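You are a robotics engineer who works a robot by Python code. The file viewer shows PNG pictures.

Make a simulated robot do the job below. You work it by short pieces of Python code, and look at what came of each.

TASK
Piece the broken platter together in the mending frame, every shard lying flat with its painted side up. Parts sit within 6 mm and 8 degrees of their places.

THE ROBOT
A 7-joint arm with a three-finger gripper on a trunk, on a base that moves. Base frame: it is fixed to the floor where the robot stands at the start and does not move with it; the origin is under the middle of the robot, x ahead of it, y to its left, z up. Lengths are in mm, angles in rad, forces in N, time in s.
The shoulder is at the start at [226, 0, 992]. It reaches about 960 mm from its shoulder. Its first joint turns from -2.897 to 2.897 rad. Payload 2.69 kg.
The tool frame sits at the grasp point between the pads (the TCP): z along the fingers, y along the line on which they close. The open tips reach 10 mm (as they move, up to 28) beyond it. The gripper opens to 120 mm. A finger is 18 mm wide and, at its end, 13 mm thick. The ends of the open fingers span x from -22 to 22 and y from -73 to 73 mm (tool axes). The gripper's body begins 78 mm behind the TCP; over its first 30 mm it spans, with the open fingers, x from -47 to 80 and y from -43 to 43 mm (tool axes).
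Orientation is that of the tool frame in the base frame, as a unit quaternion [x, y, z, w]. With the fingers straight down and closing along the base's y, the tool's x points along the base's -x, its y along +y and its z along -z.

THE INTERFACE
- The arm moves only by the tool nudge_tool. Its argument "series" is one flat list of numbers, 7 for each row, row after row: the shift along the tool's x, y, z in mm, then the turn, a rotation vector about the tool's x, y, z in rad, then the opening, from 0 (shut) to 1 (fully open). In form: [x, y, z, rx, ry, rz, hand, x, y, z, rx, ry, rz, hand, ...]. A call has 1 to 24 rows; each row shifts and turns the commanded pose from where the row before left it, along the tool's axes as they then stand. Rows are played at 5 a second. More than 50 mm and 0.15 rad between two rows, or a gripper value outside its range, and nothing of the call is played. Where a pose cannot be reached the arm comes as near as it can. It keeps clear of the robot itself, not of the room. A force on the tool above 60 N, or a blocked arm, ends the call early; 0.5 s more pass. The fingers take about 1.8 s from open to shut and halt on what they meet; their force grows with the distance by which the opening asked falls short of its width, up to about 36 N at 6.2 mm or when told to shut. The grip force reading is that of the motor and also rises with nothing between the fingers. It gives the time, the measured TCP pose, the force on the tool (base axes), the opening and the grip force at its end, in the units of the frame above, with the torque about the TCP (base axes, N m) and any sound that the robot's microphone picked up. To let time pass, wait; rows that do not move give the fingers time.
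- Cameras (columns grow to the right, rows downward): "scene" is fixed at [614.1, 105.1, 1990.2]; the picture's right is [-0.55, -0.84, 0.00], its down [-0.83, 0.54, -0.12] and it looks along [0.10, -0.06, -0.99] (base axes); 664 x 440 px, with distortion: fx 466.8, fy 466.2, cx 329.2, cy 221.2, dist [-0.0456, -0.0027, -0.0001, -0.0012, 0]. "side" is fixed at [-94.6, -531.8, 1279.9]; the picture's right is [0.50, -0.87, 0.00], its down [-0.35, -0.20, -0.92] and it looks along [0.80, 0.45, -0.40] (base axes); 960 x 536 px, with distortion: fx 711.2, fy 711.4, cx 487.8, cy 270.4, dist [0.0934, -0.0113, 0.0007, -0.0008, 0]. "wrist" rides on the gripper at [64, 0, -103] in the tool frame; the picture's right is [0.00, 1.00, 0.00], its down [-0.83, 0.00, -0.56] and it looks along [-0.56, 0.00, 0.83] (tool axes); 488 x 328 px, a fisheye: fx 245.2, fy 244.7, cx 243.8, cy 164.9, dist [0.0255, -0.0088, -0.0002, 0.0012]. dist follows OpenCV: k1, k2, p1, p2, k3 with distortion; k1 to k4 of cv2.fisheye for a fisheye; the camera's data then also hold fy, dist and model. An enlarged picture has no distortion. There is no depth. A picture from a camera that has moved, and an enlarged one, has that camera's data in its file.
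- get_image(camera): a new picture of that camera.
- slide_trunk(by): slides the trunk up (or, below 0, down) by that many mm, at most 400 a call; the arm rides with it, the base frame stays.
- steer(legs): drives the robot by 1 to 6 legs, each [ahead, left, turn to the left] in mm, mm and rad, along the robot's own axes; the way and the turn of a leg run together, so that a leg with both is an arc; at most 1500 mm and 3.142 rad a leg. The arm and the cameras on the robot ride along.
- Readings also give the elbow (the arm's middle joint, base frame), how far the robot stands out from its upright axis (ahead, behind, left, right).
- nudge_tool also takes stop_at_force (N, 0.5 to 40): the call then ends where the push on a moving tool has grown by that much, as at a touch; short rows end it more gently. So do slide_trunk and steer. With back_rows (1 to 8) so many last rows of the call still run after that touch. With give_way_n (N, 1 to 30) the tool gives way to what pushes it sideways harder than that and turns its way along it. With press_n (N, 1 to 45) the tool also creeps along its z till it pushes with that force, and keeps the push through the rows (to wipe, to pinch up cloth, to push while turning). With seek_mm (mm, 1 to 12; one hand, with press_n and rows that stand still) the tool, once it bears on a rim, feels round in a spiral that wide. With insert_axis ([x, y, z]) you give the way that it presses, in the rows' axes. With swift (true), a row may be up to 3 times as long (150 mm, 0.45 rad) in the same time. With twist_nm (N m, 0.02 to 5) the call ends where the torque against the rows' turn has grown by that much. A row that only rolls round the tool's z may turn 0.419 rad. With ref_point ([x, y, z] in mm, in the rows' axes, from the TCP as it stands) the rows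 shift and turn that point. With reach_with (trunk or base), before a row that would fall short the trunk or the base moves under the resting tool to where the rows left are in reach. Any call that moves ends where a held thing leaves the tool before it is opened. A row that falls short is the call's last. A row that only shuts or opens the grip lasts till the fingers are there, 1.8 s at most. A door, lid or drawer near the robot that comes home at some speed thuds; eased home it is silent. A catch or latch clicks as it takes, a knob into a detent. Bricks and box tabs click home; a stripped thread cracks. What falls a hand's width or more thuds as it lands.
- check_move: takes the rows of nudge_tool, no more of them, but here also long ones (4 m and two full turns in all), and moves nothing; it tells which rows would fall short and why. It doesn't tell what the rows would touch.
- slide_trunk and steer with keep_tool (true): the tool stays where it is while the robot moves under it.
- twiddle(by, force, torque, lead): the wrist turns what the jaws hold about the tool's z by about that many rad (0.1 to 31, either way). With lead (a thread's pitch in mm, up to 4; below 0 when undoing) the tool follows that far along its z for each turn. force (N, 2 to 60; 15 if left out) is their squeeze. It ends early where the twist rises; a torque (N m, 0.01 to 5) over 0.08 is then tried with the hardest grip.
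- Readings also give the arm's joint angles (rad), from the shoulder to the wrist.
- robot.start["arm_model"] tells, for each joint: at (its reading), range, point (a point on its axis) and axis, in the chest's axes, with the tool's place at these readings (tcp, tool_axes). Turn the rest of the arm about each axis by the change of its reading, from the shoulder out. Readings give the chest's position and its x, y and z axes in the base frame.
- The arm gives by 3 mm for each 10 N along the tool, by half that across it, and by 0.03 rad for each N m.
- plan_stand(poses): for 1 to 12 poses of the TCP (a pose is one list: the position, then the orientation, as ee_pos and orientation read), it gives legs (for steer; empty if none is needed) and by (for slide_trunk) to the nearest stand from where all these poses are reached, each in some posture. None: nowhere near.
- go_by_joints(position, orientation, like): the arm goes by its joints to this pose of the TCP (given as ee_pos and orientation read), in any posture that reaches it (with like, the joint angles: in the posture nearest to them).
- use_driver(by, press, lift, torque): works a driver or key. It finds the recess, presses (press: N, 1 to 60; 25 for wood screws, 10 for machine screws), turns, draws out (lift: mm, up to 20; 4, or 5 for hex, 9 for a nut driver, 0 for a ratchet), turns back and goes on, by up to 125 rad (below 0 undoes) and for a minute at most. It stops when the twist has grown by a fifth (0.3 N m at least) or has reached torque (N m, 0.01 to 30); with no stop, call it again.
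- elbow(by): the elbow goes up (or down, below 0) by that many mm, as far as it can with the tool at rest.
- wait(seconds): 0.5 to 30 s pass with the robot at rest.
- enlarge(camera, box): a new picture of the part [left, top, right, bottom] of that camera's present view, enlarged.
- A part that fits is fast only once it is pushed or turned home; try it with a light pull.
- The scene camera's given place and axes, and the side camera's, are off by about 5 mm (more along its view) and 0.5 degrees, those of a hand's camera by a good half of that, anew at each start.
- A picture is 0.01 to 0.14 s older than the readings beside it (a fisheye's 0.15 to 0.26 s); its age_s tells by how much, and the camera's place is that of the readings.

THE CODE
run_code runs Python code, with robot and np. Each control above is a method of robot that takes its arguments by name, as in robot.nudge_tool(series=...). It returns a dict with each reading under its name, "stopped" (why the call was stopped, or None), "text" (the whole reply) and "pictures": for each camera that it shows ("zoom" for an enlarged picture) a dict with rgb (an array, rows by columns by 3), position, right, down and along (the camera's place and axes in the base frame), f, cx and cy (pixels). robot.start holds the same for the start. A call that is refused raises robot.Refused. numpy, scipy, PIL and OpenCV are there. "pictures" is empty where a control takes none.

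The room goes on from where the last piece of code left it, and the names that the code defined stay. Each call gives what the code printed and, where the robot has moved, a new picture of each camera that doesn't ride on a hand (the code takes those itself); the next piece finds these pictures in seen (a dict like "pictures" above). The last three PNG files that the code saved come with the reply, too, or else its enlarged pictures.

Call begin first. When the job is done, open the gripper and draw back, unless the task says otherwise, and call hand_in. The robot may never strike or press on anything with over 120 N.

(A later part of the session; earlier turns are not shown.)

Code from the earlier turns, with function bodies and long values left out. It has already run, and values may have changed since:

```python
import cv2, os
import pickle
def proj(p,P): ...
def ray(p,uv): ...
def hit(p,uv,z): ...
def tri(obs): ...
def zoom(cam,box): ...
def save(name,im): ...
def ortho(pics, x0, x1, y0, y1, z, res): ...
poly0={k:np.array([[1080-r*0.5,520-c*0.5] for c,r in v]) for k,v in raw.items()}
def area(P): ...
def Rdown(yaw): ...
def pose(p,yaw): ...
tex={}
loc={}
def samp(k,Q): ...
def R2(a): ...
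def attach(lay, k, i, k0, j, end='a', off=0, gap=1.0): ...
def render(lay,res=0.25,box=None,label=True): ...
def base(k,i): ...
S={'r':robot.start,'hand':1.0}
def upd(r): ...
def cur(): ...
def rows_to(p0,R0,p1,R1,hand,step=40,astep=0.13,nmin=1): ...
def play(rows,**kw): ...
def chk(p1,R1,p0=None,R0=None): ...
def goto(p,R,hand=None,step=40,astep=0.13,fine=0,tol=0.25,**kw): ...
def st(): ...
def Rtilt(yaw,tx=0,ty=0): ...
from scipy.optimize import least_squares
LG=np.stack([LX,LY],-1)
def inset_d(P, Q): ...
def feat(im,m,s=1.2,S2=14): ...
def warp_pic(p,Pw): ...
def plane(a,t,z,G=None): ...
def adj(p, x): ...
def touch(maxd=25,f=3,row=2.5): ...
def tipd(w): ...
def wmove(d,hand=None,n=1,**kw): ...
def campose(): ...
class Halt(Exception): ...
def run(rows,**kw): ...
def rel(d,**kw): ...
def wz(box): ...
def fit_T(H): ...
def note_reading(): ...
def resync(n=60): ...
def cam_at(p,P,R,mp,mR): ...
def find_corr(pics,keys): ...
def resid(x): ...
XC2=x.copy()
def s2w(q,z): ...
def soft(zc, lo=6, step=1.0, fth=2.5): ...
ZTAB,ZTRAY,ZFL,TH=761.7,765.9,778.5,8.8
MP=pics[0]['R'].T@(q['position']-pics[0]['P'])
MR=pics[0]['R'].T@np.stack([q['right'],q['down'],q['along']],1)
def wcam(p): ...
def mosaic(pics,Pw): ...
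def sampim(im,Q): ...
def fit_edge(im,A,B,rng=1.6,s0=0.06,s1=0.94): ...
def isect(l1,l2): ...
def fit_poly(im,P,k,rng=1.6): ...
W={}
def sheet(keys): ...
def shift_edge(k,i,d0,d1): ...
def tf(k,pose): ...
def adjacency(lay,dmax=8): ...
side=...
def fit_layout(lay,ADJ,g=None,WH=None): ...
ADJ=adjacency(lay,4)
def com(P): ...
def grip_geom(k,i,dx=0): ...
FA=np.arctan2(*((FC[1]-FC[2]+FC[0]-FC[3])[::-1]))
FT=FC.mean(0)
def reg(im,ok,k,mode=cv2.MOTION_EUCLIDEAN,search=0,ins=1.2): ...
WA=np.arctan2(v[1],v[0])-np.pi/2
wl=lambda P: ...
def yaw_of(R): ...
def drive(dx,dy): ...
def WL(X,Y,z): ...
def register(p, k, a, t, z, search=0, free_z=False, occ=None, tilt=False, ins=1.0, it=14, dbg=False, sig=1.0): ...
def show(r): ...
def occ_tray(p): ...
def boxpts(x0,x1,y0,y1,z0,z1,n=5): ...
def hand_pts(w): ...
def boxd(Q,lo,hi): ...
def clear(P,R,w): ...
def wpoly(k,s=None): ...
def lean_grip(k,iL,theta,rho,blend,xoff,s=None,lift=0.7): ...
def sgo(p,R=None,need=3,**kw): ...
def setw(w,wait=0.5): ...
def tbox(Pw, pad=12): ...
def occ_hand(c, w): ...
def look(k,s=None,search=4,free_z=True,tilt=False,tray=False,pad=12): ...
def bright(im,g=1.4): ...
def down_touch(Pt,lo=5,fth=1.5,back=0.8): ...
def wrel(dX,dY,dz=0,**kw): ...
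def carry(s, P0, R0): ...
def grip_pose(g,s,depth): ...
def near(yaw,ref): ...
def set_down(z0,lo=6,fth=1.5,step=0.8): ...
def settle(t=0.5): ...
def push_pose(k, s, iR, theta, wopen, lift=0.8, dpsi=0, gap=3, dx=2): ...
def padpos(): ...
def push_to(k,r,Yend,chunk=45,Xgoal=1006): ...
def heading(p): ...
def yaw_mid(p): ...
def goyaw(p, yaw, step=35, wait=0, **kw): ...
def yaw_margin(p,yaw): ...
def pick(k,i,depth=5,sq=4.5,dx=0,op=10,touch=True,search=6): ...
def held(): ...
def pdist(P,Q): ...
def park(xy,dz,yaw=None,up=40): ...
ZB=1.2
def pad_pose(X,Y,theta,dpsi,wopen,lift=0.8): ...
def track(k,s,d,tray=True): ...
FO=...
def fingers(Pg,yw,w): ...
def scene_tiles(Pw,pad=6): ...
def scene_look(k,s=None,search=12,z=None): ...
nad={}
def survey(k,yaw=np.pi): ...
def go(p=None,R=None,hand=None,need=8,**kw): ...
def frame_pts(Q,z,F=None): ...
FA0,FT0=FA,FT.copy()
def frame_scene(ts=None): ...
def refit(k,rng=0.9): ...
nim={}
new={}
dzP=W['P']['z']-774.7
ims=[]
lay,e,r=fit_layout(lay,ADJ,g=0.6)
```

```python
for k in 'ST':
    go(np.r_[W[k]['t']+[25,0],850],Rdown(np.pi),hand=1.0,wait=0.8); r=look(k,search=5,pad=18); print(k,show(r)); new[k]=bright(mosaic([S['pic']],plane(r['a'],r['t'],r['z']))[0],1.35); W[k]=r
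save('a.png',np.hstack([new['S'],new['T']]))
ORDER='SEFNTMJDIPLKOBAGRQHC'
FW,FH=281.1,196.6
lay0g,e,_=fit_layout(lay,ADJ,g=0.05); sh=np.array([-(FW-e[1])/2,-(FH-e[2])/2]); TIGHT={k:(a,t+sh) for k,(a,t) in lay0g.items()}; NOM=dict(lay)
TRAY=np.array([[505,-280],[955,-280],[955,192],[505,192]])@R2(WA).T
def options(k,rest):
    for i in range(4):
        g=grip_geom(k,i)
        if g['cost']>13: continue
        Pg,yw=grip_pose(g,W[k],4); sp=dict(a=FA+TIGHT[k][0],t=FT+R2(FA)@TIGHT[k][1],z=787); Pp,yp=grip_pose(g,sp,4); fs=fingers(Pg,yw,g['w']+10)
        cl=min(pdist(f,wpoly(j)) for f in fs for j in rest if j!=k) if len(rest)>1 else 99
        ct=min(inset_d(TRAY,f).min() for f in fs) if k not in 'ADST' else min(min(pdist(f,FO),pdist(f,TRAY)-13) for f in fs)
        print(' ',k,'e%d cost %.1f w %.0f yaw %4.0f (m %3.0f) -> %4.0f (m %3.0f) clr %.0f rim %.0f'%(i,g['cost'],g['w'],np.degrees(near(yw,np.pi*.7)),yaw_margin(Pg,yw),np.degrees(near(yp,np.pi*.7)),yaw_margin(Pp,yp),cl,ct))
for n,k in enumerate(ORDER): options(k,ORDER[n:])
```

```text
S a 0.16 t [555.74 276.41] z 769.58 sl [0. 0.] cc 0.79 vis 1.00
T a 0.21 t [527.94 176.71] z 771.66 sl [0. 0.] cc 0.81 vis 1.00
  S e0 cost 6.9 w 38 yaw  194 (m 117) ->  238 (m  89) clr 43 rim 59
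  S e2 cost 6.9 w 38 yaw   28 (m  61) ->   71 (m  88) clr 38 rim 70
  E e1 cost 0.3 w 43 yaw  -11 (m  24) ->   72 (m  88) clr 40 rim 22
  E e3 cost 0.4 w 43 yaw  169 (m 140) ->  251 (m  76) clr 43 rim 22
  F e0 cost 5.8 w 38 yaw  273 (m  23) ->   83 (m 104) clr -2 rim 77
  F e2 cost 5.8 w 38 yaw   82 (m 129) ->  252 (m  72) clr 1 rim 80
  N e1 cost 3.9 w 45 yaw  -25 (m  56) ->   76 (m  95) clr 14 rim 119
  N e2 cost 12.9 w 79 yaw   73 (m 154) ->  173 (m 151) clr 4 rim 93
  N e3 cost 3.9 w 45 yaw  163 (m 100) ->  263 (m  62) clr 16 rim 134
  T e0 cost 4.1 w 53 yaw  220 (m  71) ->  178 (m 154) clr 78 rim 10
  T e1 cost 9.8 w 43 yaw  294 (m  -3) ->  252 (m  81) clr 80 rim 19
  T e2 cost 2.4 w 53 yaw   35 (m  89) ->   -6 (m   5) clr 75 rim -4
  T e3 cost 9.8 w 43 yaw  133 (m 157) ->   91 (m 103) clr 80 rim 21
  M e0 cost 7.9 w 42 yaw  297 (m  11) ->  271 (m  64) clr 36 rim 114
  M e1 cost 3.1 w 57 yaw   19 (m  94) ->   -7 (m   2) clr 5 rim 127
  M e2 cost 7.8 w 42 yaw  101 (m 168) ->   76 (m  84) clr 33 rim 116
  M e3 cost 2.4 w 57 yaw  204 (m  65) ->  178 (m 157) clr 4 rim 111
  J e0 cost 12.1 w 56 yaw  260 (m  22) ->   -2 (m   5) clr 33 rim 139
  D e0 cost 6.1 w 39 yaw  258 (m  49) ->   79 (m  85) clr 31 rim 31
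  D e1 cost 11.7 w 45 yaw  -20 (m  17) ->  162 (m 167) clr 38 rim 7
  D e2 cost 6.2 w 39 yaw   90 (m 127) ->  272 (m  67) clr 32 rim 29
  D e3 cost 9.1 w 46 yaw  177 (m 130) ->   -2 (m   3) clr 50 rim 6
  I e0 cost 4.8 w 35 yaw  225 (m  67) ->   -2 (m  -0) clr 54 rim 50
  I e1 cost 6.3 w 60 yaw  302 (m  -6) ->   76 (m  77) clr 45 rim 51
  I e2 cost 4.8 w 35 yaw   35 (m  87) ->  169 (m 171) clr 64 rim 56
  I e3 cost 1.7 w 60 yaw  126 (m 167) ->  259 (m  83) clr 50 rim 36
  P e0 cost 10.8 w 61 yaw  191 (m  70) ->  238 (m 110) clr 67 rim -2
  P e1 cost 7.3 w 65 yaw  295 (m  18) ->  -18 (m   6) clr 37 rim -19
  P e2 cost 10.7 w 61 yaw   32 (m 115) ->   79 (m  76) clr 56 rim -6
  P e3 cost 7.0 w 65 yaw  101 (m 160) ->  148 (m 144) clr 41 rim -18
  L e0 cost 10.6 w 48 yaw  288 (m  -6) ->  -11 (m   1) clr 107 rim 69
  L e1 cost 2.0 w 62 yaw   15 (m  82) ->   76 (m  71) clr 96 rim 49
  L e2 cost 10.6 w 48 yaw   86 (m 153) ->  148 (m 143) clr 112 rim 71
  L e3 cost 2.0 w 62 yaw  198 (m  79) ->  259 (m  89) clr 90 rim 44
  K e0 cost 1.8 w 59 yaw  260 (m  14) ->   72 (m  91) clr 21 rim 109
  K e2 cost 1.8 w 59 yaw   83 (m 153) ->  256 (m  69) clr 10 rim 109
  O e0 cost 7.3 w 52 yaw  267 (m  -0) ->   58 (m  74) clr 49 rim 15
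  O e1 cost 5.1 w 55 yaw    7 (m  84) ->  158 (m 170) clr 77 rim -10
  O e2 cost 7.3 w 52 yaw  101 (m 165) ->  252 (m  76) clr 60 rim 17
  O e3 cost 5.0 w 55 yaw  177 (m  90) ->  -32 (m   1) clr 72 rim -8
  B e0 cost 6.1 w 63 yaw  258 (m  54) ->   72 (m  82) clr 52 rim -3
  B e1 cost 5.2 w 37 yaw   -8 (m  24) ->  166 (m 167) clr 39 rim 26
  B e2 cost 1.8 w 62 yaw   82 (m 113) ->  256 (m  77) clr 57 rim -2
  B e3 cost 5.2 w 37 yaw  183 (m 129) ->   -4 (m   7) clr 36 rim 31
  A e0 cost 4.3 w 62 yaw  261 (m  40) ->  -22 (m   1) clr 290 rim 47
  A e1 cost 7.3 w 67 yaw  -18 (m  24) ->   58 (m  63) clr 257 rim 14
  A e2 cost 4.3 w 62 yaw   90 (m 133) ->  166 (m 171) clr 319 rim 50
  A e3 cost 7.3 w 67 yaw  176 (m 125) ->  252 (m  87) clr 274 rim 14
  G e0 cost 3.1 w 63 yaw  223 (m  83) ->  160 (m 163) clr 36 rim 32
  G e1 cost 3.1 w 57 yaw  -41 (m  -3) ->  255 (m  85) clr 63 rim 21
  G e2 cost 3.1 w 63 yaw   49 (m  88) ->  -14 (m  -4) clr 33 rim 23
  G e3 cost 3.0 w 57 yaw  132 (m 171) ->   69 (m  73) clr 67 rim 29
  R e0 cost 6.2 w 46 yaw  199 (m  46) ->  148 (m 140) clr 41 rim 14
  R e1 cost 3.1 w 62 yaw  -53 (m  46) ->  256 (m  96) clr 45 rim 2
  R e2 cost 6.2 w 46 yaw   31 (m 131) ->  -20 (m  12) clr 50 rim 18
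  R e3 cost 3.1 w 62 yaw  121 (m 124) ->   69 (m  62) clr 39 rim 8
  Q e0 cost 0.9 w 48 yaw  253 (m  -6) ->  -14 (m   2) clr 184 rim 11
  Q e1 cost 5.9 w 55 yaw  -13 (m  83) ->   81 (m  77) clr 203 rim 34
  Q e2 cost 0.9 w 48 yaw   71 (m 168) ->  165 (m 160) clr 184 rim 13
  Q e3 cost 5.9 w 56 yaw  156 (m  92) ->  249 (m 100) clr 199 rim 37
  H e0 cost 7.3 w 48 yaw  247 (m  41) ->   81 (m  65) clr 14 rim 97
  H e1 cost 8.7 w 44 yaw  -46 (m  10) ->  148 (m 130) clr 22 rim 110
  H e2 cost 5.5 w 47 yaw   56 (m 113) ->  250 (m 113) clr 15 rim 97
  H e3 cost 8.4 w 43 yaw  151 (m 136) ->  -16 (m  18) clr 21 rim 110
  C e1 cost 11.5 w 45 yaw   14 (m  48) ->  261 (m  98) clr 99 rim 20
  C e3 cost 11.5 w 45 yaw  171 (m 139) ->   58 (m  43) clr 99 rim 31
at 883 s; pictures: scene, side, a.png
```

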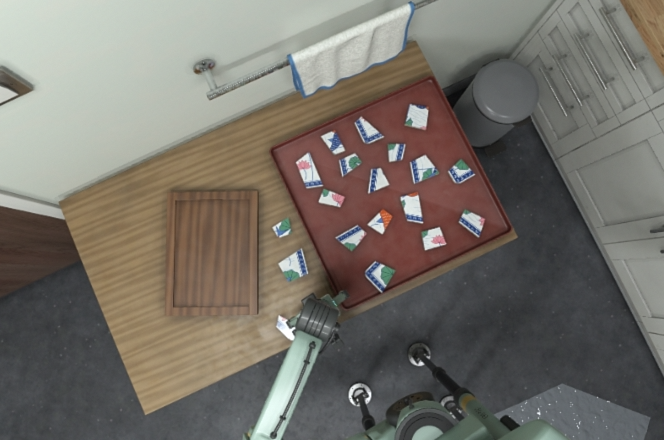

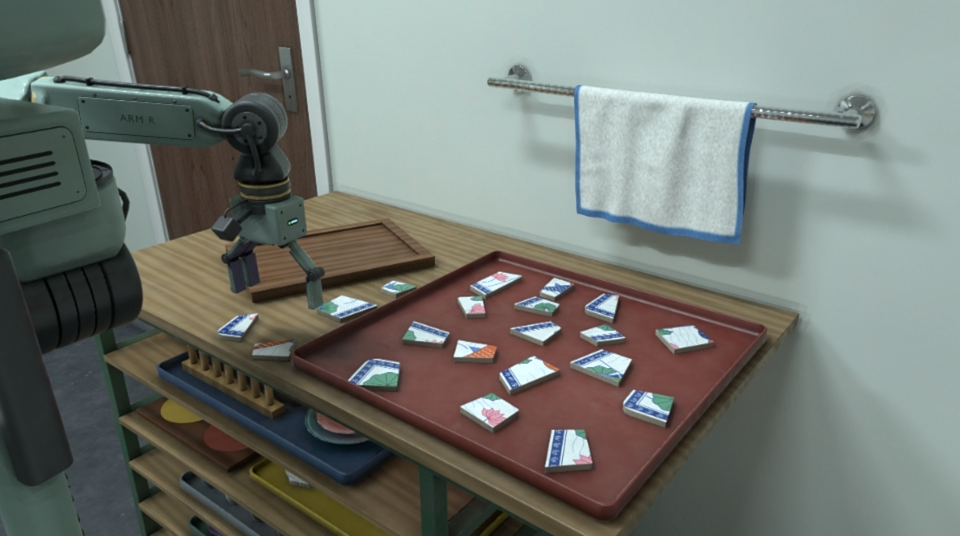

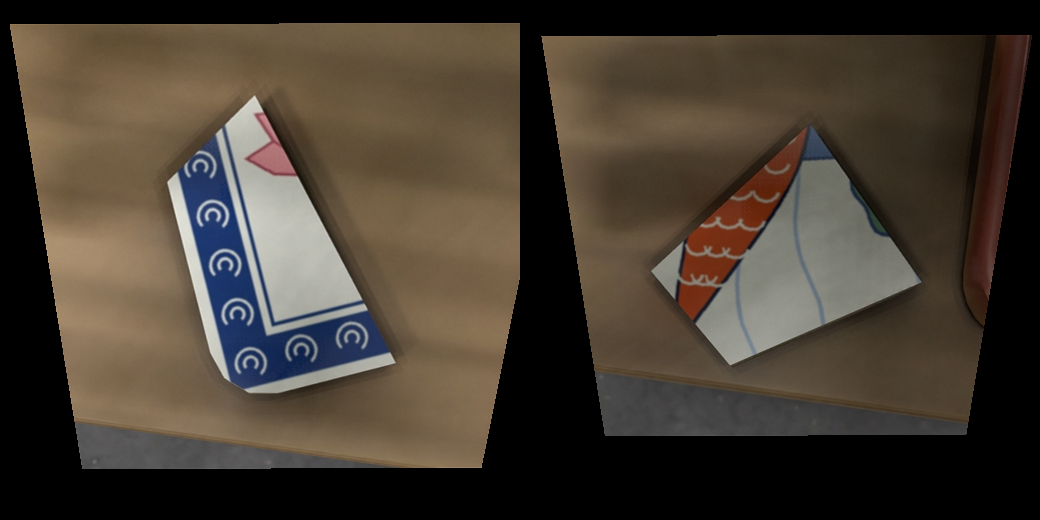

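```python
for k in 'ST':
    Pn,info=fit_poly(new[k],loc[k],k,1.2); print(k,[(round(b[1],2),round(b[2],2)) for b in info])
    A_,B_=loc[k]-loc[k].mean(0),Pn-Pn.mean(0); za,zb=A_@[1,1j],B_@[1,1j]; c=(zb*za.conj()).sum()/(abs(za)**2).sum(); print(abs(c),np.degrees(np.angle(c)))
    tex[k]=bright(sampim(new[k],(LG-loc[k].mean(0))@(abs(c)*R2(np.angle(c))).T+Pn.mean(0)),1.15)
PL={}
def compose(F,p): return (F[0]+p[0],F[1]+R2(F[0])@p[1])
def invert(F): return (-F[0],-R2(-F[0])@F[1])
def rigid(A_,B_,w=None):
    w=np.ones(len(A_)) if w is None else w; ma,mb=(A_*w[:,None]).sum(0)/w.sum(),(B_*w[:,None]).sum(0)/w.sum()
    a=np.angle((w*((B_-mb)@[1,1j])*((A_-ma)@[1,1j]).conj()).sum()); return (a,mb-R2(a)@ma)
def gaps(k,pose,others,walls='lbtr'):
    # gaps (mm) at the ends of each shared edge, and to the walls; frame coordinates
    P=tf(k,pose); out=[]
    for a,i,b,j,s0,s1 in ADJ:
        if k not in (a,b): continue
        o=b if a==k else a
        if o not in others: continue
        Pa,Pb=(P,tf(o,others[o])) if a==k else (tf(o,others[o]),P)
        A,B=Pa[i],Pa[(i+1)%4]; C,D=Pb[j],Pb[(j+1)%4]; v=(D-C)/np.linalg.norm(D-C); n=np.array([v[1],-v[0]])
        out+=[(o,(A+s*(B-A)-C)@n) for s in (s0,s1)]
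    for i,sd in side.get(k,{}).items():
        if sd in walls:
            for q in (P[i],P[(i+1)%4]): out.append((sd,{'l':q[0]+FW/2,'r':FW/2-q[0],'b':q[1]+FH/2,'t':FH/2-q[1]}[sd]))
    return out
def gstr(g): return ' '.join('%s:%.2f/%.2f'%(g[i][0],g[i][1],g[i+1][1]) for i in range(0,len(g),2))
def target(k,others,g0=0.0):
    T=tf(k,TIGHT[k]); x0=np.r_[TIGHT[k][0],TIGHT[k][1]]
    def f(x):
        p=(x[0],x[1:]); g=gaps(k,p,others); v=np.array([u-(min(g0,0.6) if n in 'tr' else g0) for n,u in g])
        near_=np.array([n not in 'tr' for n,u in g])
        return np.r_[(tf(k,p)-T).ravel()*0.05,np.minimum(v,0)*5,v*near_*0.3]
    x=least_squares(f,x0,x_scale=[0.01,1,1]).x; return (x[0],x[1:])
def occ_all(c,hs=None):
    oh=occ_hand(c,c['open'])
    if hs is None: return oh
    k=S['held']['k']; P=wpoly(k,hs); X=np.vstack([np.c_[P,np.full(4,hs['z']-d)] for d in (0,TH+0.5)]); m=np.zeros(c['rgb'].shape[:2],np.uint8)
    cv2.fillConvexPoly(m,cv2.convexHull(np.round(np.clip(proj(c,X),-3000,3000)).astype(np.int32)),1); m=cv2.dilate(m,np.ones((9,9),np.uint8))
    def f(Pw):
        uv=proj(c,Pw).astype(np.float32); return oh(Pw)|(cv2.remap(m,uv[...,0],uv[...,1],cv2.INTER_NEAREST)>0)
    return f
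def neighbours(k,extra=1):
    nb=[(b if a==k else a) for a,i,b,j,s0,s1 in ADJ if k in (a,b)]; nb=[o for o in dict.fromkeys(nb) if o in PL]
    rest=sorted([o for o in PL if o not in nb and o!=k],key=lambda o:np.linalg.norm(PL[o][1]-TIGHT[k][1]))
    return nb+rest[:max(extra,3-len(nb))]
def see(keys,search=0,verbose=True):
    # placed shards from the wrist; updates S['F'] (frame in the robot's coordinates) and S['zt'] (top of the placed shards by vision)
    hs=held() if S.get('held') else None; R_={}; C={}
    for o in keys:
        a,t=compose(S['F'],PL[o]); b=tbox(np.c_[tf(o,(a,t)),np.full(4,S['zt'])],10); b[3]=min(b[3],258)
        if b[2]-b[0]<20 or b[3]-b[1]<15: continue
        c=wcam(wz(b)); oc=occ_all(c,hs); r=register(c,o,a,t,S['zt'],search=search,free_z=True,occ=oc,it=10)
        if r is None or r['cc']<0.8 or r['vis']<0.25: 
            if verbose: print('   (',o,'not used',show(r),')')
            continue
        R_[o]=r; C[o]=(c,oc)
    if not R_: raise Halt('no neighbour seen')
    w=np.array([1/(r['sd'][3]**2+0.15**2) for r in R_.values()]); zs=np.array([r['z'] for r in R_.values()]); zt=(w@zs)/w.sum()
    for o,r in R_.items():
        c=C[o][0]; d=np.r_[r['t'],r['z']]-c['position']; r['t']=r['t']+d[:2]/d[2]*(zt-r['z'])
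        R_[o]=register(c,o,r['a'],r['t'],zt,occ=C[o][1],it=8) or r
    A_=np.vstack([tf(o,PL[o]) for o in R_]); B_=np.vstack([wpoly(o,r) for o,r in R_.items()]); ww=np.repeat([r['vis'] for r in R_.values()],4)
    S['F']=rigid(A_,B_,ww); S['zt']=zt; Fi=invert(S['F']); out={o:compose(Fi,(r['a'],r['t'])) for o,r in R_.items()}
    if verbose: print('   see zt %.2f'%zt,np.round(zs-zt,2),{o:'%.2f(v%.1f)'%(np.abs(tf(o,out[o])-tf(o,PL[o])).max(),R_[o]['vis']) for o in out})
    return out
def held_in_frame():
    s=held(); return compose(invert(S['F']),(s['a'],s['t']))
def relook_held():
    h=S['held']; s=held(); r=look(h['k'],s,search=0,free_z=False); d=np.abs(wpoly(h['k'],r)-wpoly(h['k'],s)).max()
    h.update(s=r,P=S['P'].copy(),R=S['R'].copy()); return d
def hand_for(pose):
    # hand position and yaw that put the held shard at this frame pose
    s=held(); a,t=compose(S['F'],pose); da=(a-s['a']+np.pi)%(2*np.pi)-np.pi
    return t+R2(da)@(S['P'][:2]-s['t']),yaw_of(S['R'])+da
def move_held(pose,z=None,step=4,wait=0.6):
    p,yw=hand_for(pose); go(np.r_[p,S['P'][2] if z is None else z],Rdown(yw),step=step,wait=wait)
def fetch(k,i,depth=4.3,**kw):
    g=grip_geom(k,i,kw.get('dx',0)); r=scene_look(k,z=(ZTAB if k in 'ADST' else ZTRAY)+TH)
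    if r is not None and r['cc']>0.85: W[k]=r
    else: print('scene view poor',show(r)); W[k]['z']=(ZTAB if k in 'ADST' else ZTRAY)+TH
    Pg,yw=grip_pose(g,W[k],depth); setw(g['w']+kw.get('op',10),0)
    goyaw([Pg[0],Pg[1],max(S['P'][2],850)],yw,wait=0.5); resync(8); pick(k,i,depth,touch=False,**kw)
    h=S['held']; r=look(k,held(),search=0,free_z=True); h.update(s=r,P=S['P'].copy(),R=S['R'].copy())
    print('  depth in hand %.2f'%(r['z']-ZB-(S['P'][2]-tipd(S['r']['gripper_width']))))
def bring(off=1.5):
    k=S['held']['k']; S['F']=(FA,FT.copy()); S['zt']=ZFL+TH+ZB; h=S['held']; dzh=S['P'][2]-held()['z']
    zc=S['zt']+TH+22+dzh; go([S['P'][0],S['P'][1],zc],step=10)
    p,yw=hand_for(target(k,PL,off)); goyaw(np.r_[p,zc],yw,step=22,wait=0.5); go(np.r_[p,S['zt']+TH+5+dzh],step=6,wait=0.7)
    print('  held moved %.2f'%relook_held(),'grip',S['r']['grasp_force'])
go([600,200,860]); fetch('S',0); bring(3); st()
save('a.png',bright(wz([110,20,380,260])['rgb'],1.6))
```

```text
S [(np.float64(0.05), np.float64(-0.1)), (np.float64(0.1), np.float64(0.0)), (np.float64(0.0), np.float64(0.0)), (np.float64(0.0), np.float64(0.0))]
1.0002808772939287 0.06676649086941323
T [(np.float64(-0.05), np.float64(-0.05)), (np.float64(-0.05), np.float64(-0.05)), (np.float64(-0.05), np.float64(-0.05)), (np.float64(-0.15), np.float64(0.1))]
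0.9979476694279823 -0.08532484963068164
scene view poor a 3.51 t [555.7  266.24] z 770.50 sl [0. 0.] cc 0.10 vis 1.00
S touch None w 38.4 38.0 grip 20.7 F [-1.0, -1.2, 0.1] | a -0.06 t [556.64 275.96] z 770.60 sl [0. 0.] cc 0.93 vis 1.00 | a -0.07 t [556.02 275.68] z 770.76 sl [-0.003 -0.002] cc 0.91 vis 0.98
  lifted: slip [ 0.04 -0.06] -0.2 [-0.004 -0.003] grip 20.5
  depth in hand 4.12
  held moved 0.05 grip 19.9
t 900.9 P [695.9 348.5 826.4] yaw -122.3 z [-0.0018 -0.001  -1.    ] F [0.0, 0.6, -0.5] w 38.0 19.9 q [-1.358, 1.857, 1.627, 1.782, -1.843, -1.461, -1.41] elb [354.8, 458.3, 1090.8]
at 901 s; pictures: scene, side, a.png
```

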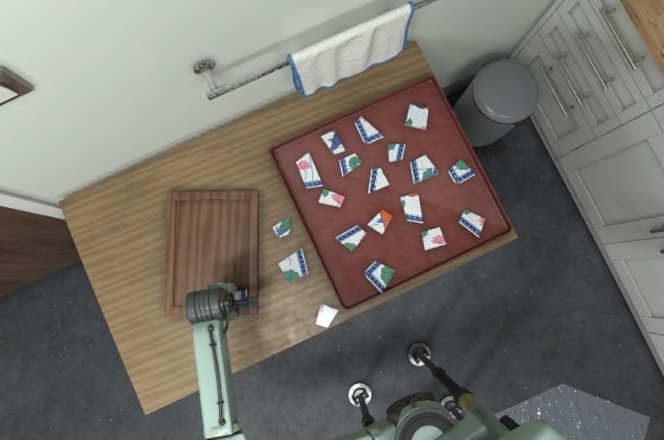

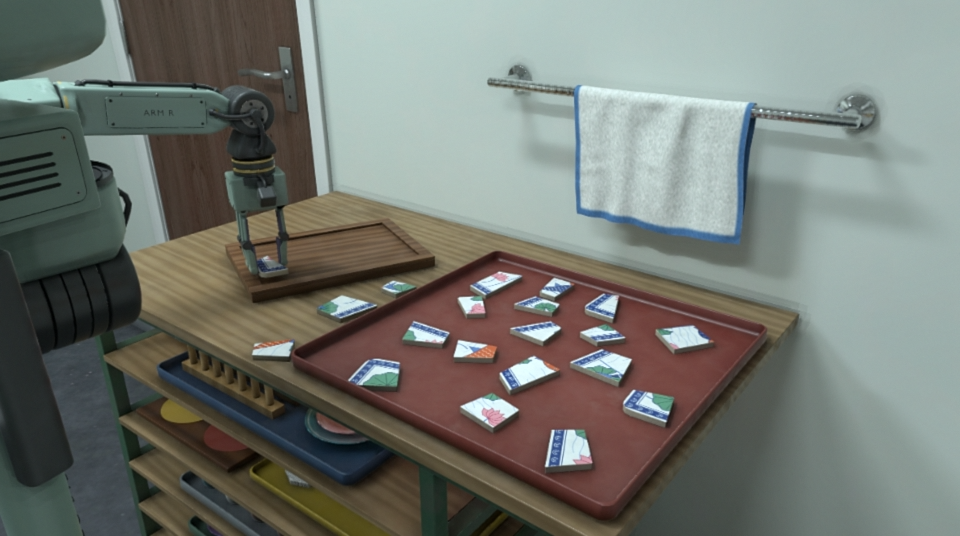

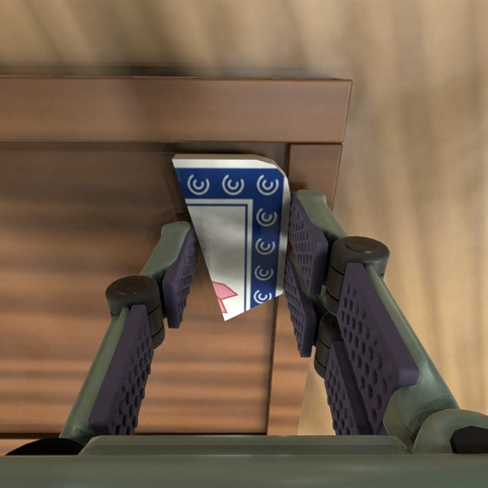

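```python
def frame_view(box,z,res=0.12,draw=True,poses={},g=1.7):
    X,Y=np.meshgrid(np.arange(box[0],box[2],res),np.arange(box[3],box[1],-res)); Pw=plane(*S['F'],z,np.stack([X,Y],-1))
    b=tbox(Pw[[0,0,-1,-1],[0,-1,0,-1]],3); b[3]=min(b[3],262); c=wcam(wz(b)); im=bright(mosaic([c],Pw)[0],g); S['raw']=im.copy()
    px=lambda Q:np.round(np.stack([(Q[:,0]-box[0])/res,(box[3]-Q[:,1])/res],1)*16).astype(np.int32)
    if draw: cv2.polylines(im,[px(np.array([[-1,-1],[1,-1],[1,1],[-1,1]])*[FW/2,FH/2])],True,(0,255,0),1,cv2.LINE_AA,4)
    for k,p in poses.items(): cv2.polylines(im,[px(tf(k,p))],True,(255,0,255),1,cv2.LINE_AA,4)
    return im
save('a.png',frame_view([-170,-128,-40,10],784.5+ZB))
```

```text
at 901 s; pictures: a.png
```

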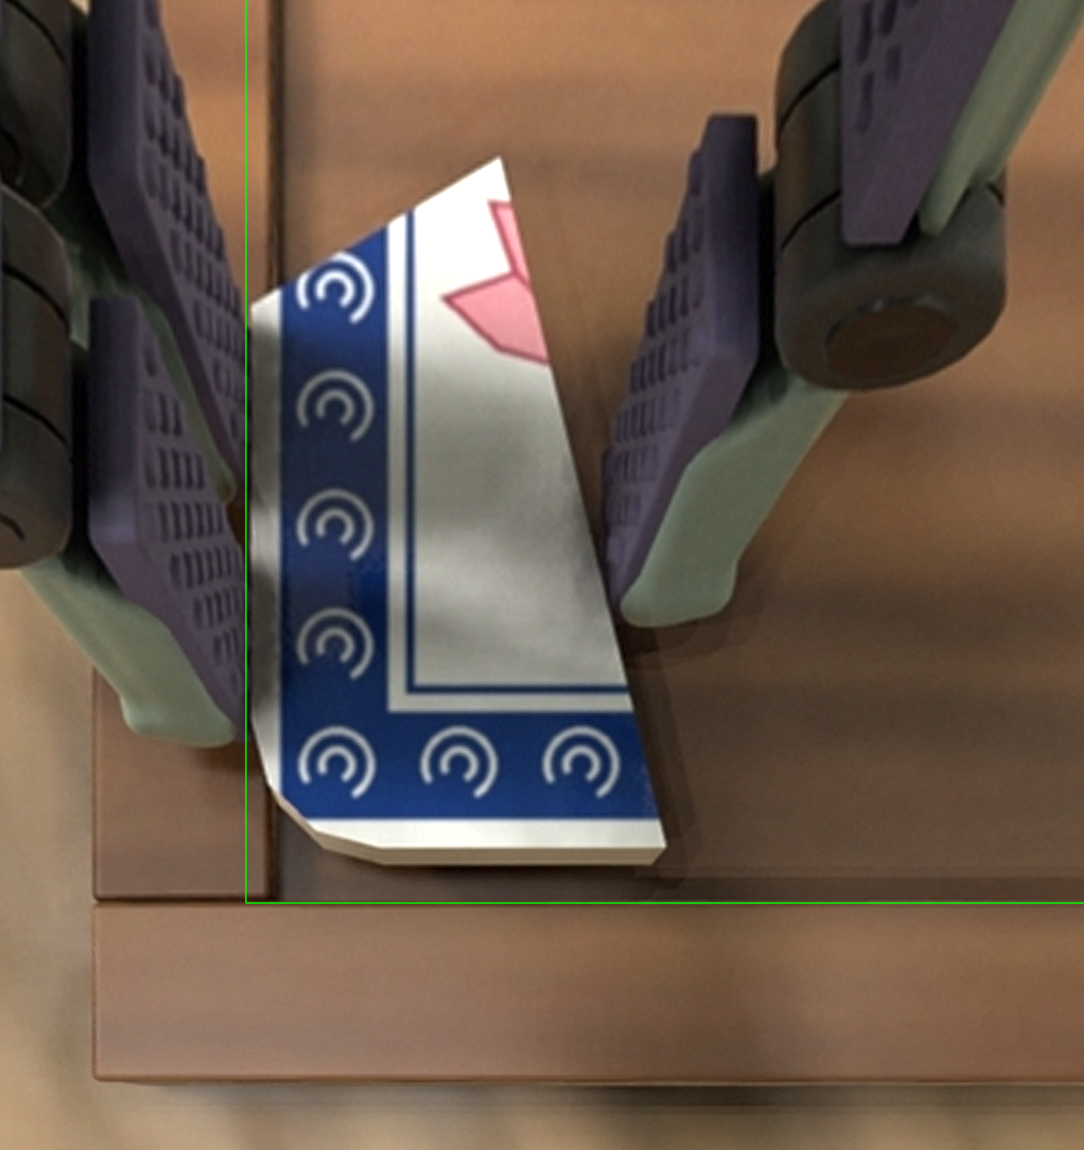

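```python
S['F']=compose(S['F'],(0,np.array([3.0,0.3])))
def fmean(t=1.0): return np.array(settle(t)['force'])
def fframe(f): return np.r_[R2(-S['F'][0])@f[:2],f[2]]
def frel(dx,dy,dz=0,**kw): return rel(np.r_[R2(S['F'][0])@[dx,dy],dz],**kw)
move_held(target('S',PL,2.5)); f0=fmean(2)
zt_tip=lambda: S['P'][2]-tipd(S['r']['gripper_width'])
go([S['P'][0],S['P'][1],784.5+2.5+tipd(S['r']['gripper_width'])],step=3); print(fframe(fmean()-f0))
for i in range(6):
    rel([0,0,-0.7]); f=fframe(fmean()-f0); print('z',round(zt_tip(),1),np.round(f,1))
    if f[2]>1.5: rel([0,0,f[2]/2.9+0.8]); break
print(gstr(gaps('S',held_in_frame(),PL)))
for d,ax in (((-0.3,0),0),((0,-0.3),1)):
    for i in range(13):
        frel(*d); f=fframe(fmean()-f0); print(gstr(gaps('S',held_in_frame(),PL)),np.round(f,1))
        if f[ax]>1.5: break
    if ax==0: frel(0.3,0)
print('held moved',relook_held())
save('a.png',frame_view([-160,-118,-80,-10],held()['z'],res=0.1,poses={'S':held_in_frame()}))
```

```text
[-0.107  0.169  0.8  ]
z 786.3 [-0.3 -0.5  0.6]
z 785.6 [0.6 0.2 0.4]
z 784.9 [ 0.3 -0.5  1.4]
z 784.2 [-0.6  0.4  0.9]
z 783.5 [0.1 0.4 1.1]
z 782.8 [-0.7  0.4  1.4]
l:2.50/2.50 b:2.50/2.57
l:2.20/2.20 b:2.50/2.57 [-0.1  0.9  1.5]
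l:1.90/1.90 b:2.50/2.57 [ 0.9 -0.9  0.8]
l:1.60/1.60 b:2.50/2.57 [-0.2 -0.2  1.2]
l:1.30/1.30 b:2.50/2.57 [ 0.4 -0.4  1.1]
l:1.00/1.00 b:2.50/2.57 [ 0.5 -0.2  1.5]
l:0.70/0.70 b:2.50/2.57 [ 0.  -0.2  1.5]
l:0.40/0.40 b:2.50/2.57 [-0.1  0.2  1.6]
l:0.10/0.10 b:2.50/2.57 [ 0.  -0.2  0.7]
l:-0.20/-0.20 b:2.50/2.57 [ 0.5 -0.   1.4]
l:-0.50/-0.50 b:2.50/2.57 [0.4 0.7 0.9]
l:-0.80/-0.80 b:2.50/2.57 [ 0.1 -0.3  1.8]
l:-1.10/-1.10 b:2.50/2.57 [ 2.3 -0.2  1.4]
l:-0.80/-0.80 b:2.20/2.27 [3.  0.1 1. ]
l:-0.80/-0.80 b:1.90/1.97 [ 2.5 -1.3  1.5]
l:-0.80/-0.80 b:1.60/1.67 [3.  0.3 1.2]
l:-0.80/-0.80 b:1.30/1.37 [0.7 0.7 0.8]
l:-0.80/-0.80 b:1.00/1.07 [1.3 0.2 1.4]
l:-0.80/-0.80 b:0.70/0.77 [ 0.7 -0.5  1.2]
l:-0.80/-0.80 b:0.40/0.47 [ 0.3 -0.1  1.8]
l:-0.80/-0.80 b:0.10/0.17 [-0.3 -0.7  0.2]
l:-0.80/-0.80 b:-0.20/-0.13 [0.1 0.3 1.3]
l:-0.80/-0.80 b:-0.50/-0.43 [0.3 0.7 0.7]
l:-0.80/-0.80 b:-0.80/-0.73 [0.6 1.2 1.7]
l:-0.80/-0.80 b:-1.10/-1.03 [0.3 2.8 1.3]
held moved 0.1597755817599591
at 947 s; pictures: scene, side, a.png
```

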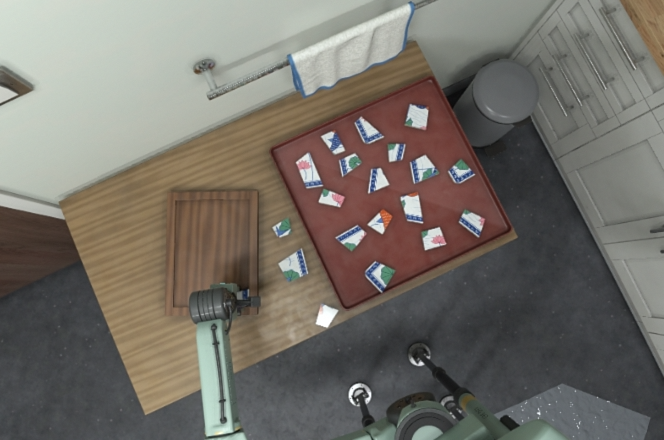

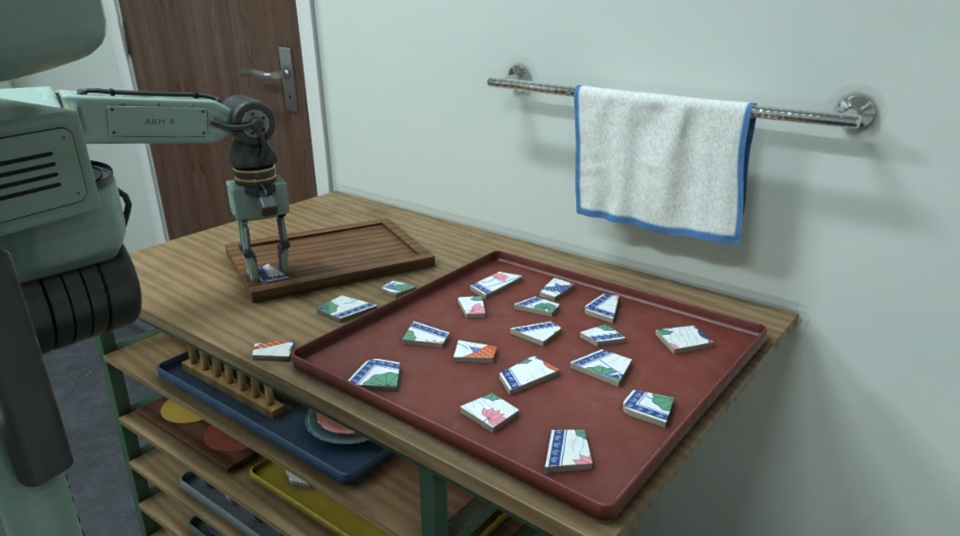

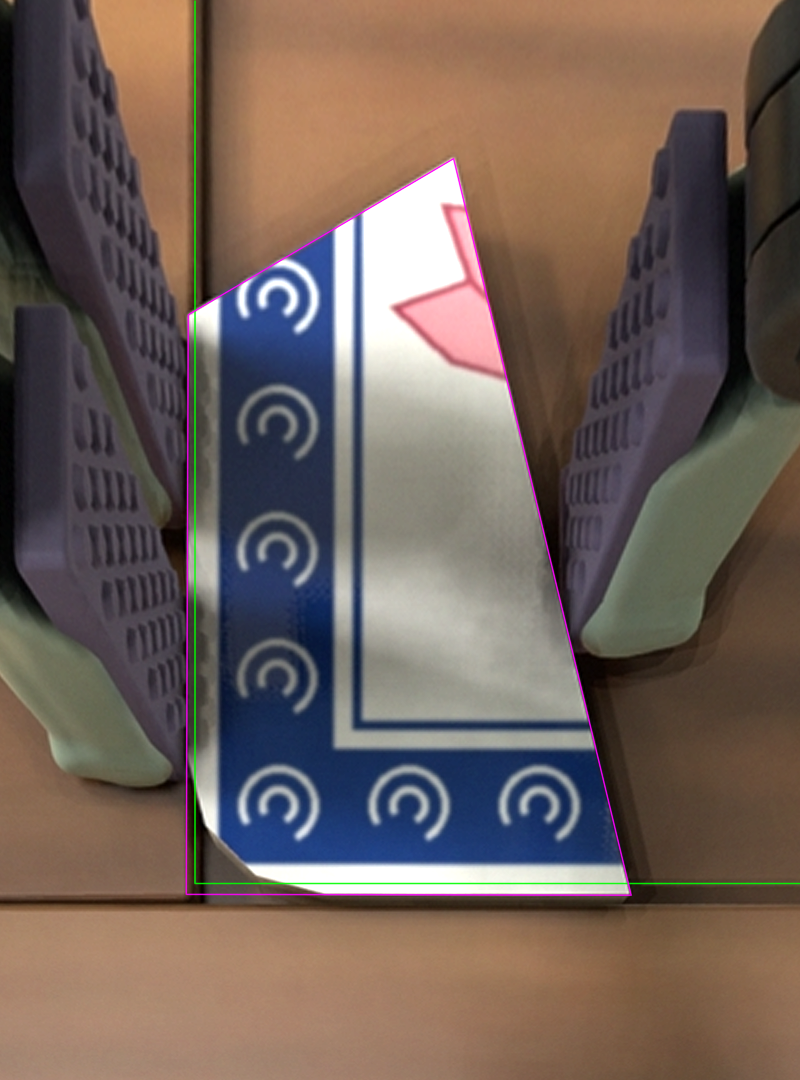

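```python
def release(op=3.6):
    h=S['held']; k=h['k']; s=held(); before=held_in_frame(); w=S['r']['gripper_width']
    setw(w+op,0.7); S['held']=None; s['z']=S['zt']; r=look(k,s,search=3,tilt=True); r0=look(k,r,search=0,free_z=True) if abs(r['sl']).max()<0.02 else r
    p=compose(invert(S['F']),(r0['a'],r0['t'])); print('  released',k,'shift',np.round(p[1]-before[1],2),'turn %.2f'%np.degrees(p[0]-before[0]),'z-zt %.2f'%(r0['z']-S['zt']),'slope',np.round(r['sl'],3),'cc %.2f'%r['cc'])
    PL[k]=p; return r0
def scene_state(keys=None,draw=True):
    global FA,FT
    ts=scene_tiles(np.c_[FO,np.full(4,784.5)],pad=3); a,t,cc,vis,_=frame_scene(ts)
    if cc>0.85: FA,FT=a,t
    out={}
    for k in (keys or PL):
        a,t=compose((FA,FT),PL[k]); p=scene_tiles(np.r_[t,787.3][None])[0]; r=register(p,k,a,t,787.3,search=3,it=10)
        if r is not None and r['cc']>0.88:
            q=compose(invert((FA,FT)),(r['a'],r['t'])); out[k]=round(float(np.abs(tf(k,q)-tf(k,PL[k])).max()),2); PL[k]=q
        else: print('  not seen:',k,show(r))
    print('  frame %.2f deg'%np.degrees(FA-FA0),np.round(FT-FT0,2),'cc %.2f'%cc,'| changes',out)
    if draw:
        ts=scene_tiles(np.c_[FO,np.full(4,784.5)],pad=3); X,Y=np.meshgrid(np.arange(-152,152,0.25),np.arange(110,-110,-0.25))
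        save('state.png',mosaic(ts,plane(FA,FT,787.3,np.stack([X,Y],-1)))[0])
frel(0.05,0.2,wait=0.6); S['zt']=787.3; release(); rel([0,0,15],step=5); rel([0,0,45])
goyaw([680,-180,860],np.pi,wait=0.5); scene_state(); print(gstr(gaps('S',PL['S'],PL)))
```

```text
released S shift [0.03 1.23] turn 0.00 z-zt -0.62 slope [ 0.001 -0.007] cc 0.96
  frame 0.00 deg [0.07 0.06] cc 0.99 | changes {'S': 1.04}
l:0.27/0.24 b:-0.12/-0.07
at 955 s; pictures: scene, side, state.png
```

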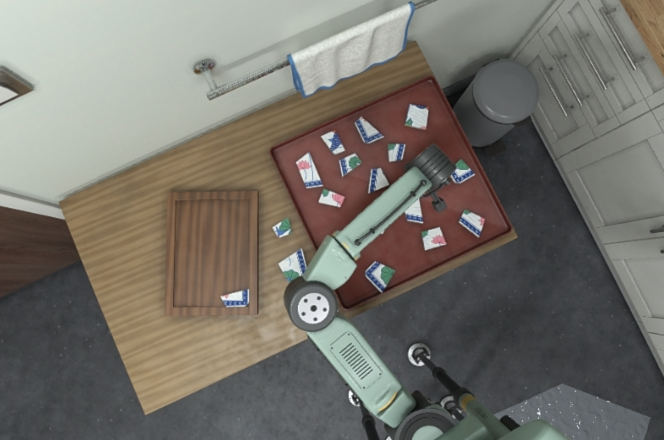

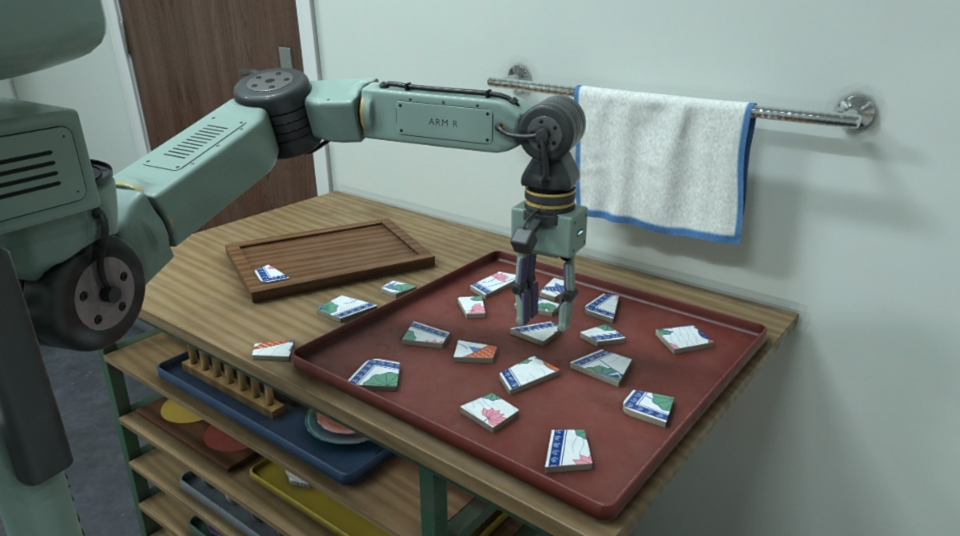

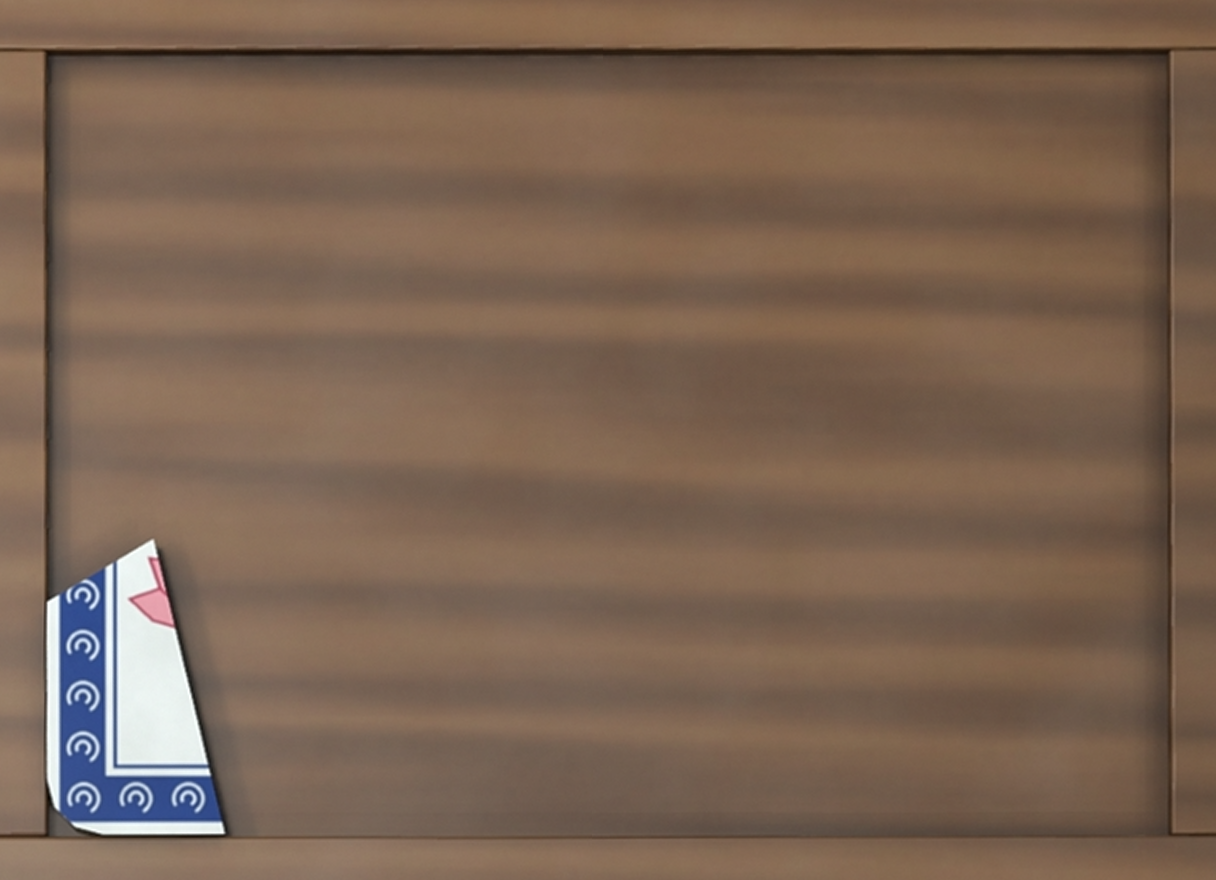

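```python
def retex(k):
    a,t=compose((FA,FT),PL[k]); p=scene_tiles(np.r_[t,787.3][None])[0]; im=mosaic([p],plane(a,t,787.3))[0]
    Pn,info=fit_poly(im,loc[k],k,0.7); print(k,[(round(b[1],2),round(b[2],2)) for b in info]); tex[k]=im
retex('S'); ZT0=787.3
def bring(off=1.5):
    k=S['held']['k']; S['F']=(FA,FT.copy()); S['zt']=ZT0; dzh=S['P'][2]-held()['z']
    zc=S['zt']+TH+22+dzh; go([S['P'][0],S['P'][1],zc],step=10)
    p,yw=hand_for(target(k,PL,off)); goyaw(np.r_[p,zc],yw,step=22,wait=0.5); go(np.r_[p,S['zt']+TH+6+dzh],step=6,wait=0.7)
    print('  held moved %.2f'%relook_held(),'grip',S['r']['grasp_force'])
    nb=see(neighbours(k),search=6); move_held(target(k,PL,off),z=S['zt']+TH+2+dzh)
    nb=see(neighbours(k)); print('  hover:',gstr(gaps(k,held_in_frame(),{**PL,**nb})))
fetch('E',3); bring(1.5); st()
save('a.png',bright(wz([90,10,400,260])['rgb'],1.6))
```

```text
S [(np.float64(0.05), np.float64(0.0)), (np.float64(0.05), np.float64(0.1)), (np.float64(0.0), np.float64(0.15)), (np.float64(0.1), np.float64(0.15))]
E touch None w 42.5 42.0 grip 23.9 F [-0.8, -0.6, -0.2] | a 0.06 t [873.31   6.23] z 776.18 sl [0. 0.] cc 0.99 vis 1.00 | a 0.08 t [872.84   6.25] z 775.65 sl [-0.004 -0.001] cc 0.98 vis 0.99
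  lifted: slip [-0.01 -0.  ] -0.02 [-0.005 -0.001] grip 23.8
  depth in hand 3.59
  held moved 0.01 grip 23.6
   see zt 786.87 [0.] {'S': '0.00(v0.4)'}
   see zt 787.63 [0.] {'S': '0.00(v0.4)'}
  hover: S:0.77/0.96 b:1.40/1.68
t 974.3 P [730.8 338.5 820.8] yaw -108.6 z [ 0.0035 -0.0049 -1.    ] F [-0.2, 0.1, -0.5] w 42.0 23.8 q [-1.257, 1.824, 1.634, 1.677, -1.82, -1.478, -1.648] elb [385.6, 444.5, 1076.8]
at 974 s; pictures: scene, side, a.png
```

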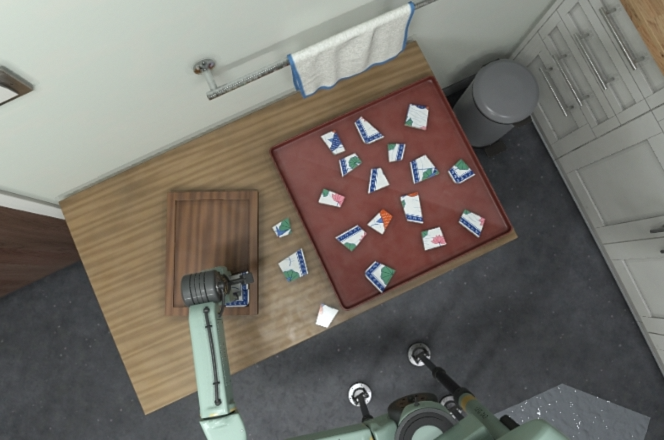

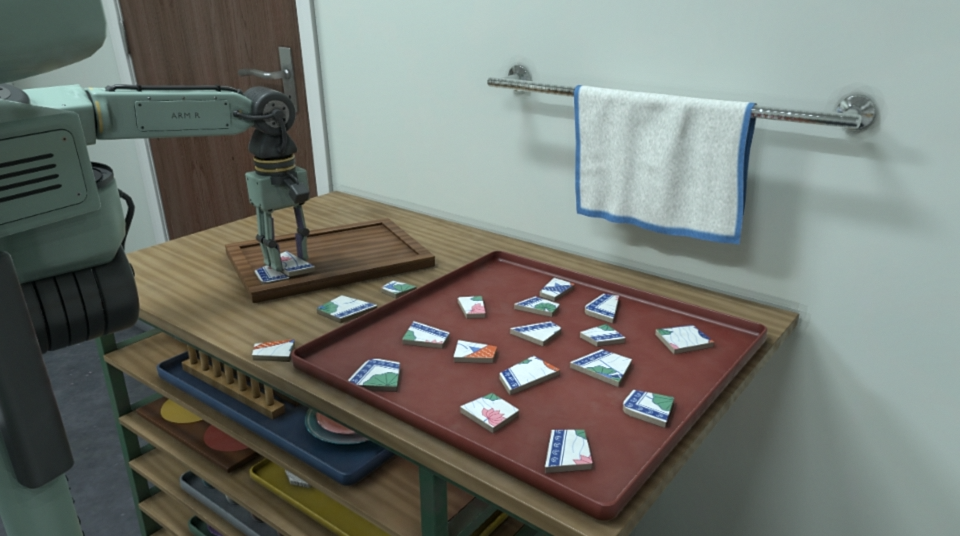

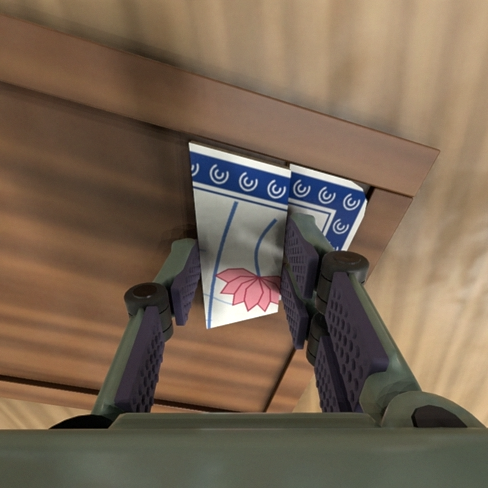

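```python
def probe(o='S',free_z=False):
    a,t=compose(S['F'],PL[o]); b=tbox(np.c_[tf(o,(a,t)),np.full(4,S['zt'])],10); c=wcam(wz(b)); r=register(c,o,a,t,S['zt'],free_z=free_z,occ=occ_all(c,held()),it=9)
    return np.round(R2(-S['F'][0])@(t-r['t']),2),round(np.degrees(a-r['a']),2)
rel([0,0,1.5],wait=0.6); print(probe())
for d in [(0,0)]*2+[(0.3,0)]*5+[(-0.3,0)]*6+[(0,0.3)]*5+[(0,-0.3)]*6+[(0,0)]*2:
    frel(*d,wait=0.5); print(d,probe(),S['r']['trunk travel left (down, up)'],S['r']['elbow'])
for i in range(3): settle(1.5); print('wait',probe())
```

```text
(array([ 0.2 , -0.03]), np.float64(-0.02))
(0, 0) (array([ 0.18, -0.02]), np.float64(-0.01)) [-568.0, 45.0] [388.6, 447.9, 1077.9]
(0, 0) (array([ 0.19, -0.03]), np.float64(-0.02)) [-568.0, 45.0] [388.6, 447.9, 1077.9]
(0.3, 0) (array([-0.12, -0.03]), np.float64(-0.01)) [-568.0, 45.0] [388.6, 447.9, 1077.9]
(0.3, 0) (array([ 0.72, -0.07]), np.float64(-0.03)) [-568.0, 45.0] [387.1, 448.4, 1076.7]
(0.3, 0) (array([ 0.47, -0.09]), np.float64(-0.03)) [-568.0, 45.0] [387.1, 448.4, 1076.7]
(0.3, 0) (array([ 0.15, -0.08]), np.float64(-0.03)) [-568.0, 45.0] [387.1, 448.4, 1076.7]
(0.3, 0) (array([0.58, 0.07]), np.float64(0.0)) [-568.0, 45.0] [389.7, 447.5, 1078.1]
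(-0.3, 0) (array([ 0.66, -0.59]), np.float64(-0.03)) [-568.0, 45.0] [386.1, 447.8, 1076.4]
(-0.3, 0) (array([ 0.94, -0.59]), np.float64(-0.03)) [-568.0, 45.0] [386.1, 447.8, 1076.4]
(-0.3, 0) (array([ 0.31, -0.61]), np.float64(-0.04)) [-568.0, 45.0] [387.6, 448.5, 1077.5]
(-0.3, 0) (array([ 0.61, -0.59]), np.float64(-0.03)) [-568.0, 45.0] [387.6, 448.5, 1077.5]
(-0.3, 0) (array([ 0.9, -0.6]), np.float64(-0.04)) [-568.0, 45.0] [387.6, 448.5, 1077.5]
(-0.3, 0) (array([ 0.05, -0.39]), np.float64(-0.0)) [-568.0, 45.0] [385.2, 447.7, 1083.9]
(0, 0.3) (array([ 0.04, -0.71]), np.float64(-0.01)) [-568.0, 45.0] [385.2, 447.7, 1083.9]
(0, 0.3) (array([ 0.23, -0.04]), np.float64(-0.01)) [-568.0, 45.0] [385.2, 447.7, 1083.9]
(0, 0.3) (array([ 0.24, -0.33]), np.float64(-0.02)) [-568.0, 45.0] [385.2, 447.7, 1083.9]
(0, 0.3) (array([ 0.21, -0.65]), np.float64(-0.01)) [-568.0, 45.0] [385.2, 447.7, 1083.9]
(0, 0.3) (array([0.39, 0.03]), np.float64(-0.03)) [-568.0, 45.0] [386.1, 447.4, 1084.3]
(0, -0.3) (array([0.37, 0.35]), np.float64(-0.03)) [-568.0, 45.0] [386.6, 442.6, 1084.2]
(0, -0.3) (array([ 0.11, -0.19]), np.float64(0.0)) [-568.0, 45.0] [386.6, 442.6, 1084.2]
(0, -0.3) (array([0.11, 0.11]), np.float64(0.01)) [-568.0, 45.0] [386.6, 442.6, 1084.2]
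(0, -0.3) (array([0.14, 0.39]), np.float64(0.0)) [-568.0, 45.0] [386.6, 442.6, 1084.2]
(0, -0.3) (array([ 0.21, -0.32]), np.float64(-0.0)) [-568.0, 45.0] [386.6, 442.6, 1084.2]
(0, -0.3) (array([ 0.23, -0.03]), np.float64(-0.01)) [-568.0, 45.0] [386.6, 442.6, 1084.2]
(0, 0) (array([ 0.23, -0.03]), np.float64(-0.0)) [-568.0, 45.0] [386.6, 442.6, 1084.2]
(0, 0) (array([ 0.22, -0.01]), np.float64(-0.0)) [-568.0, 45.0] [386.6, 442.6, 1084.2]
wait (array([ 0.23, -0.02]), np.float64(-0.0))
wait (array([ 0.23, -0.02]), np.float64(-0.01))
wait (array([ 0.23, -0.03]), np.float64(-0.0))
at 1002 s; pictures: scene, side, 1952_zoom.png, 1954_zoom.png, 1956_zoom.png
```

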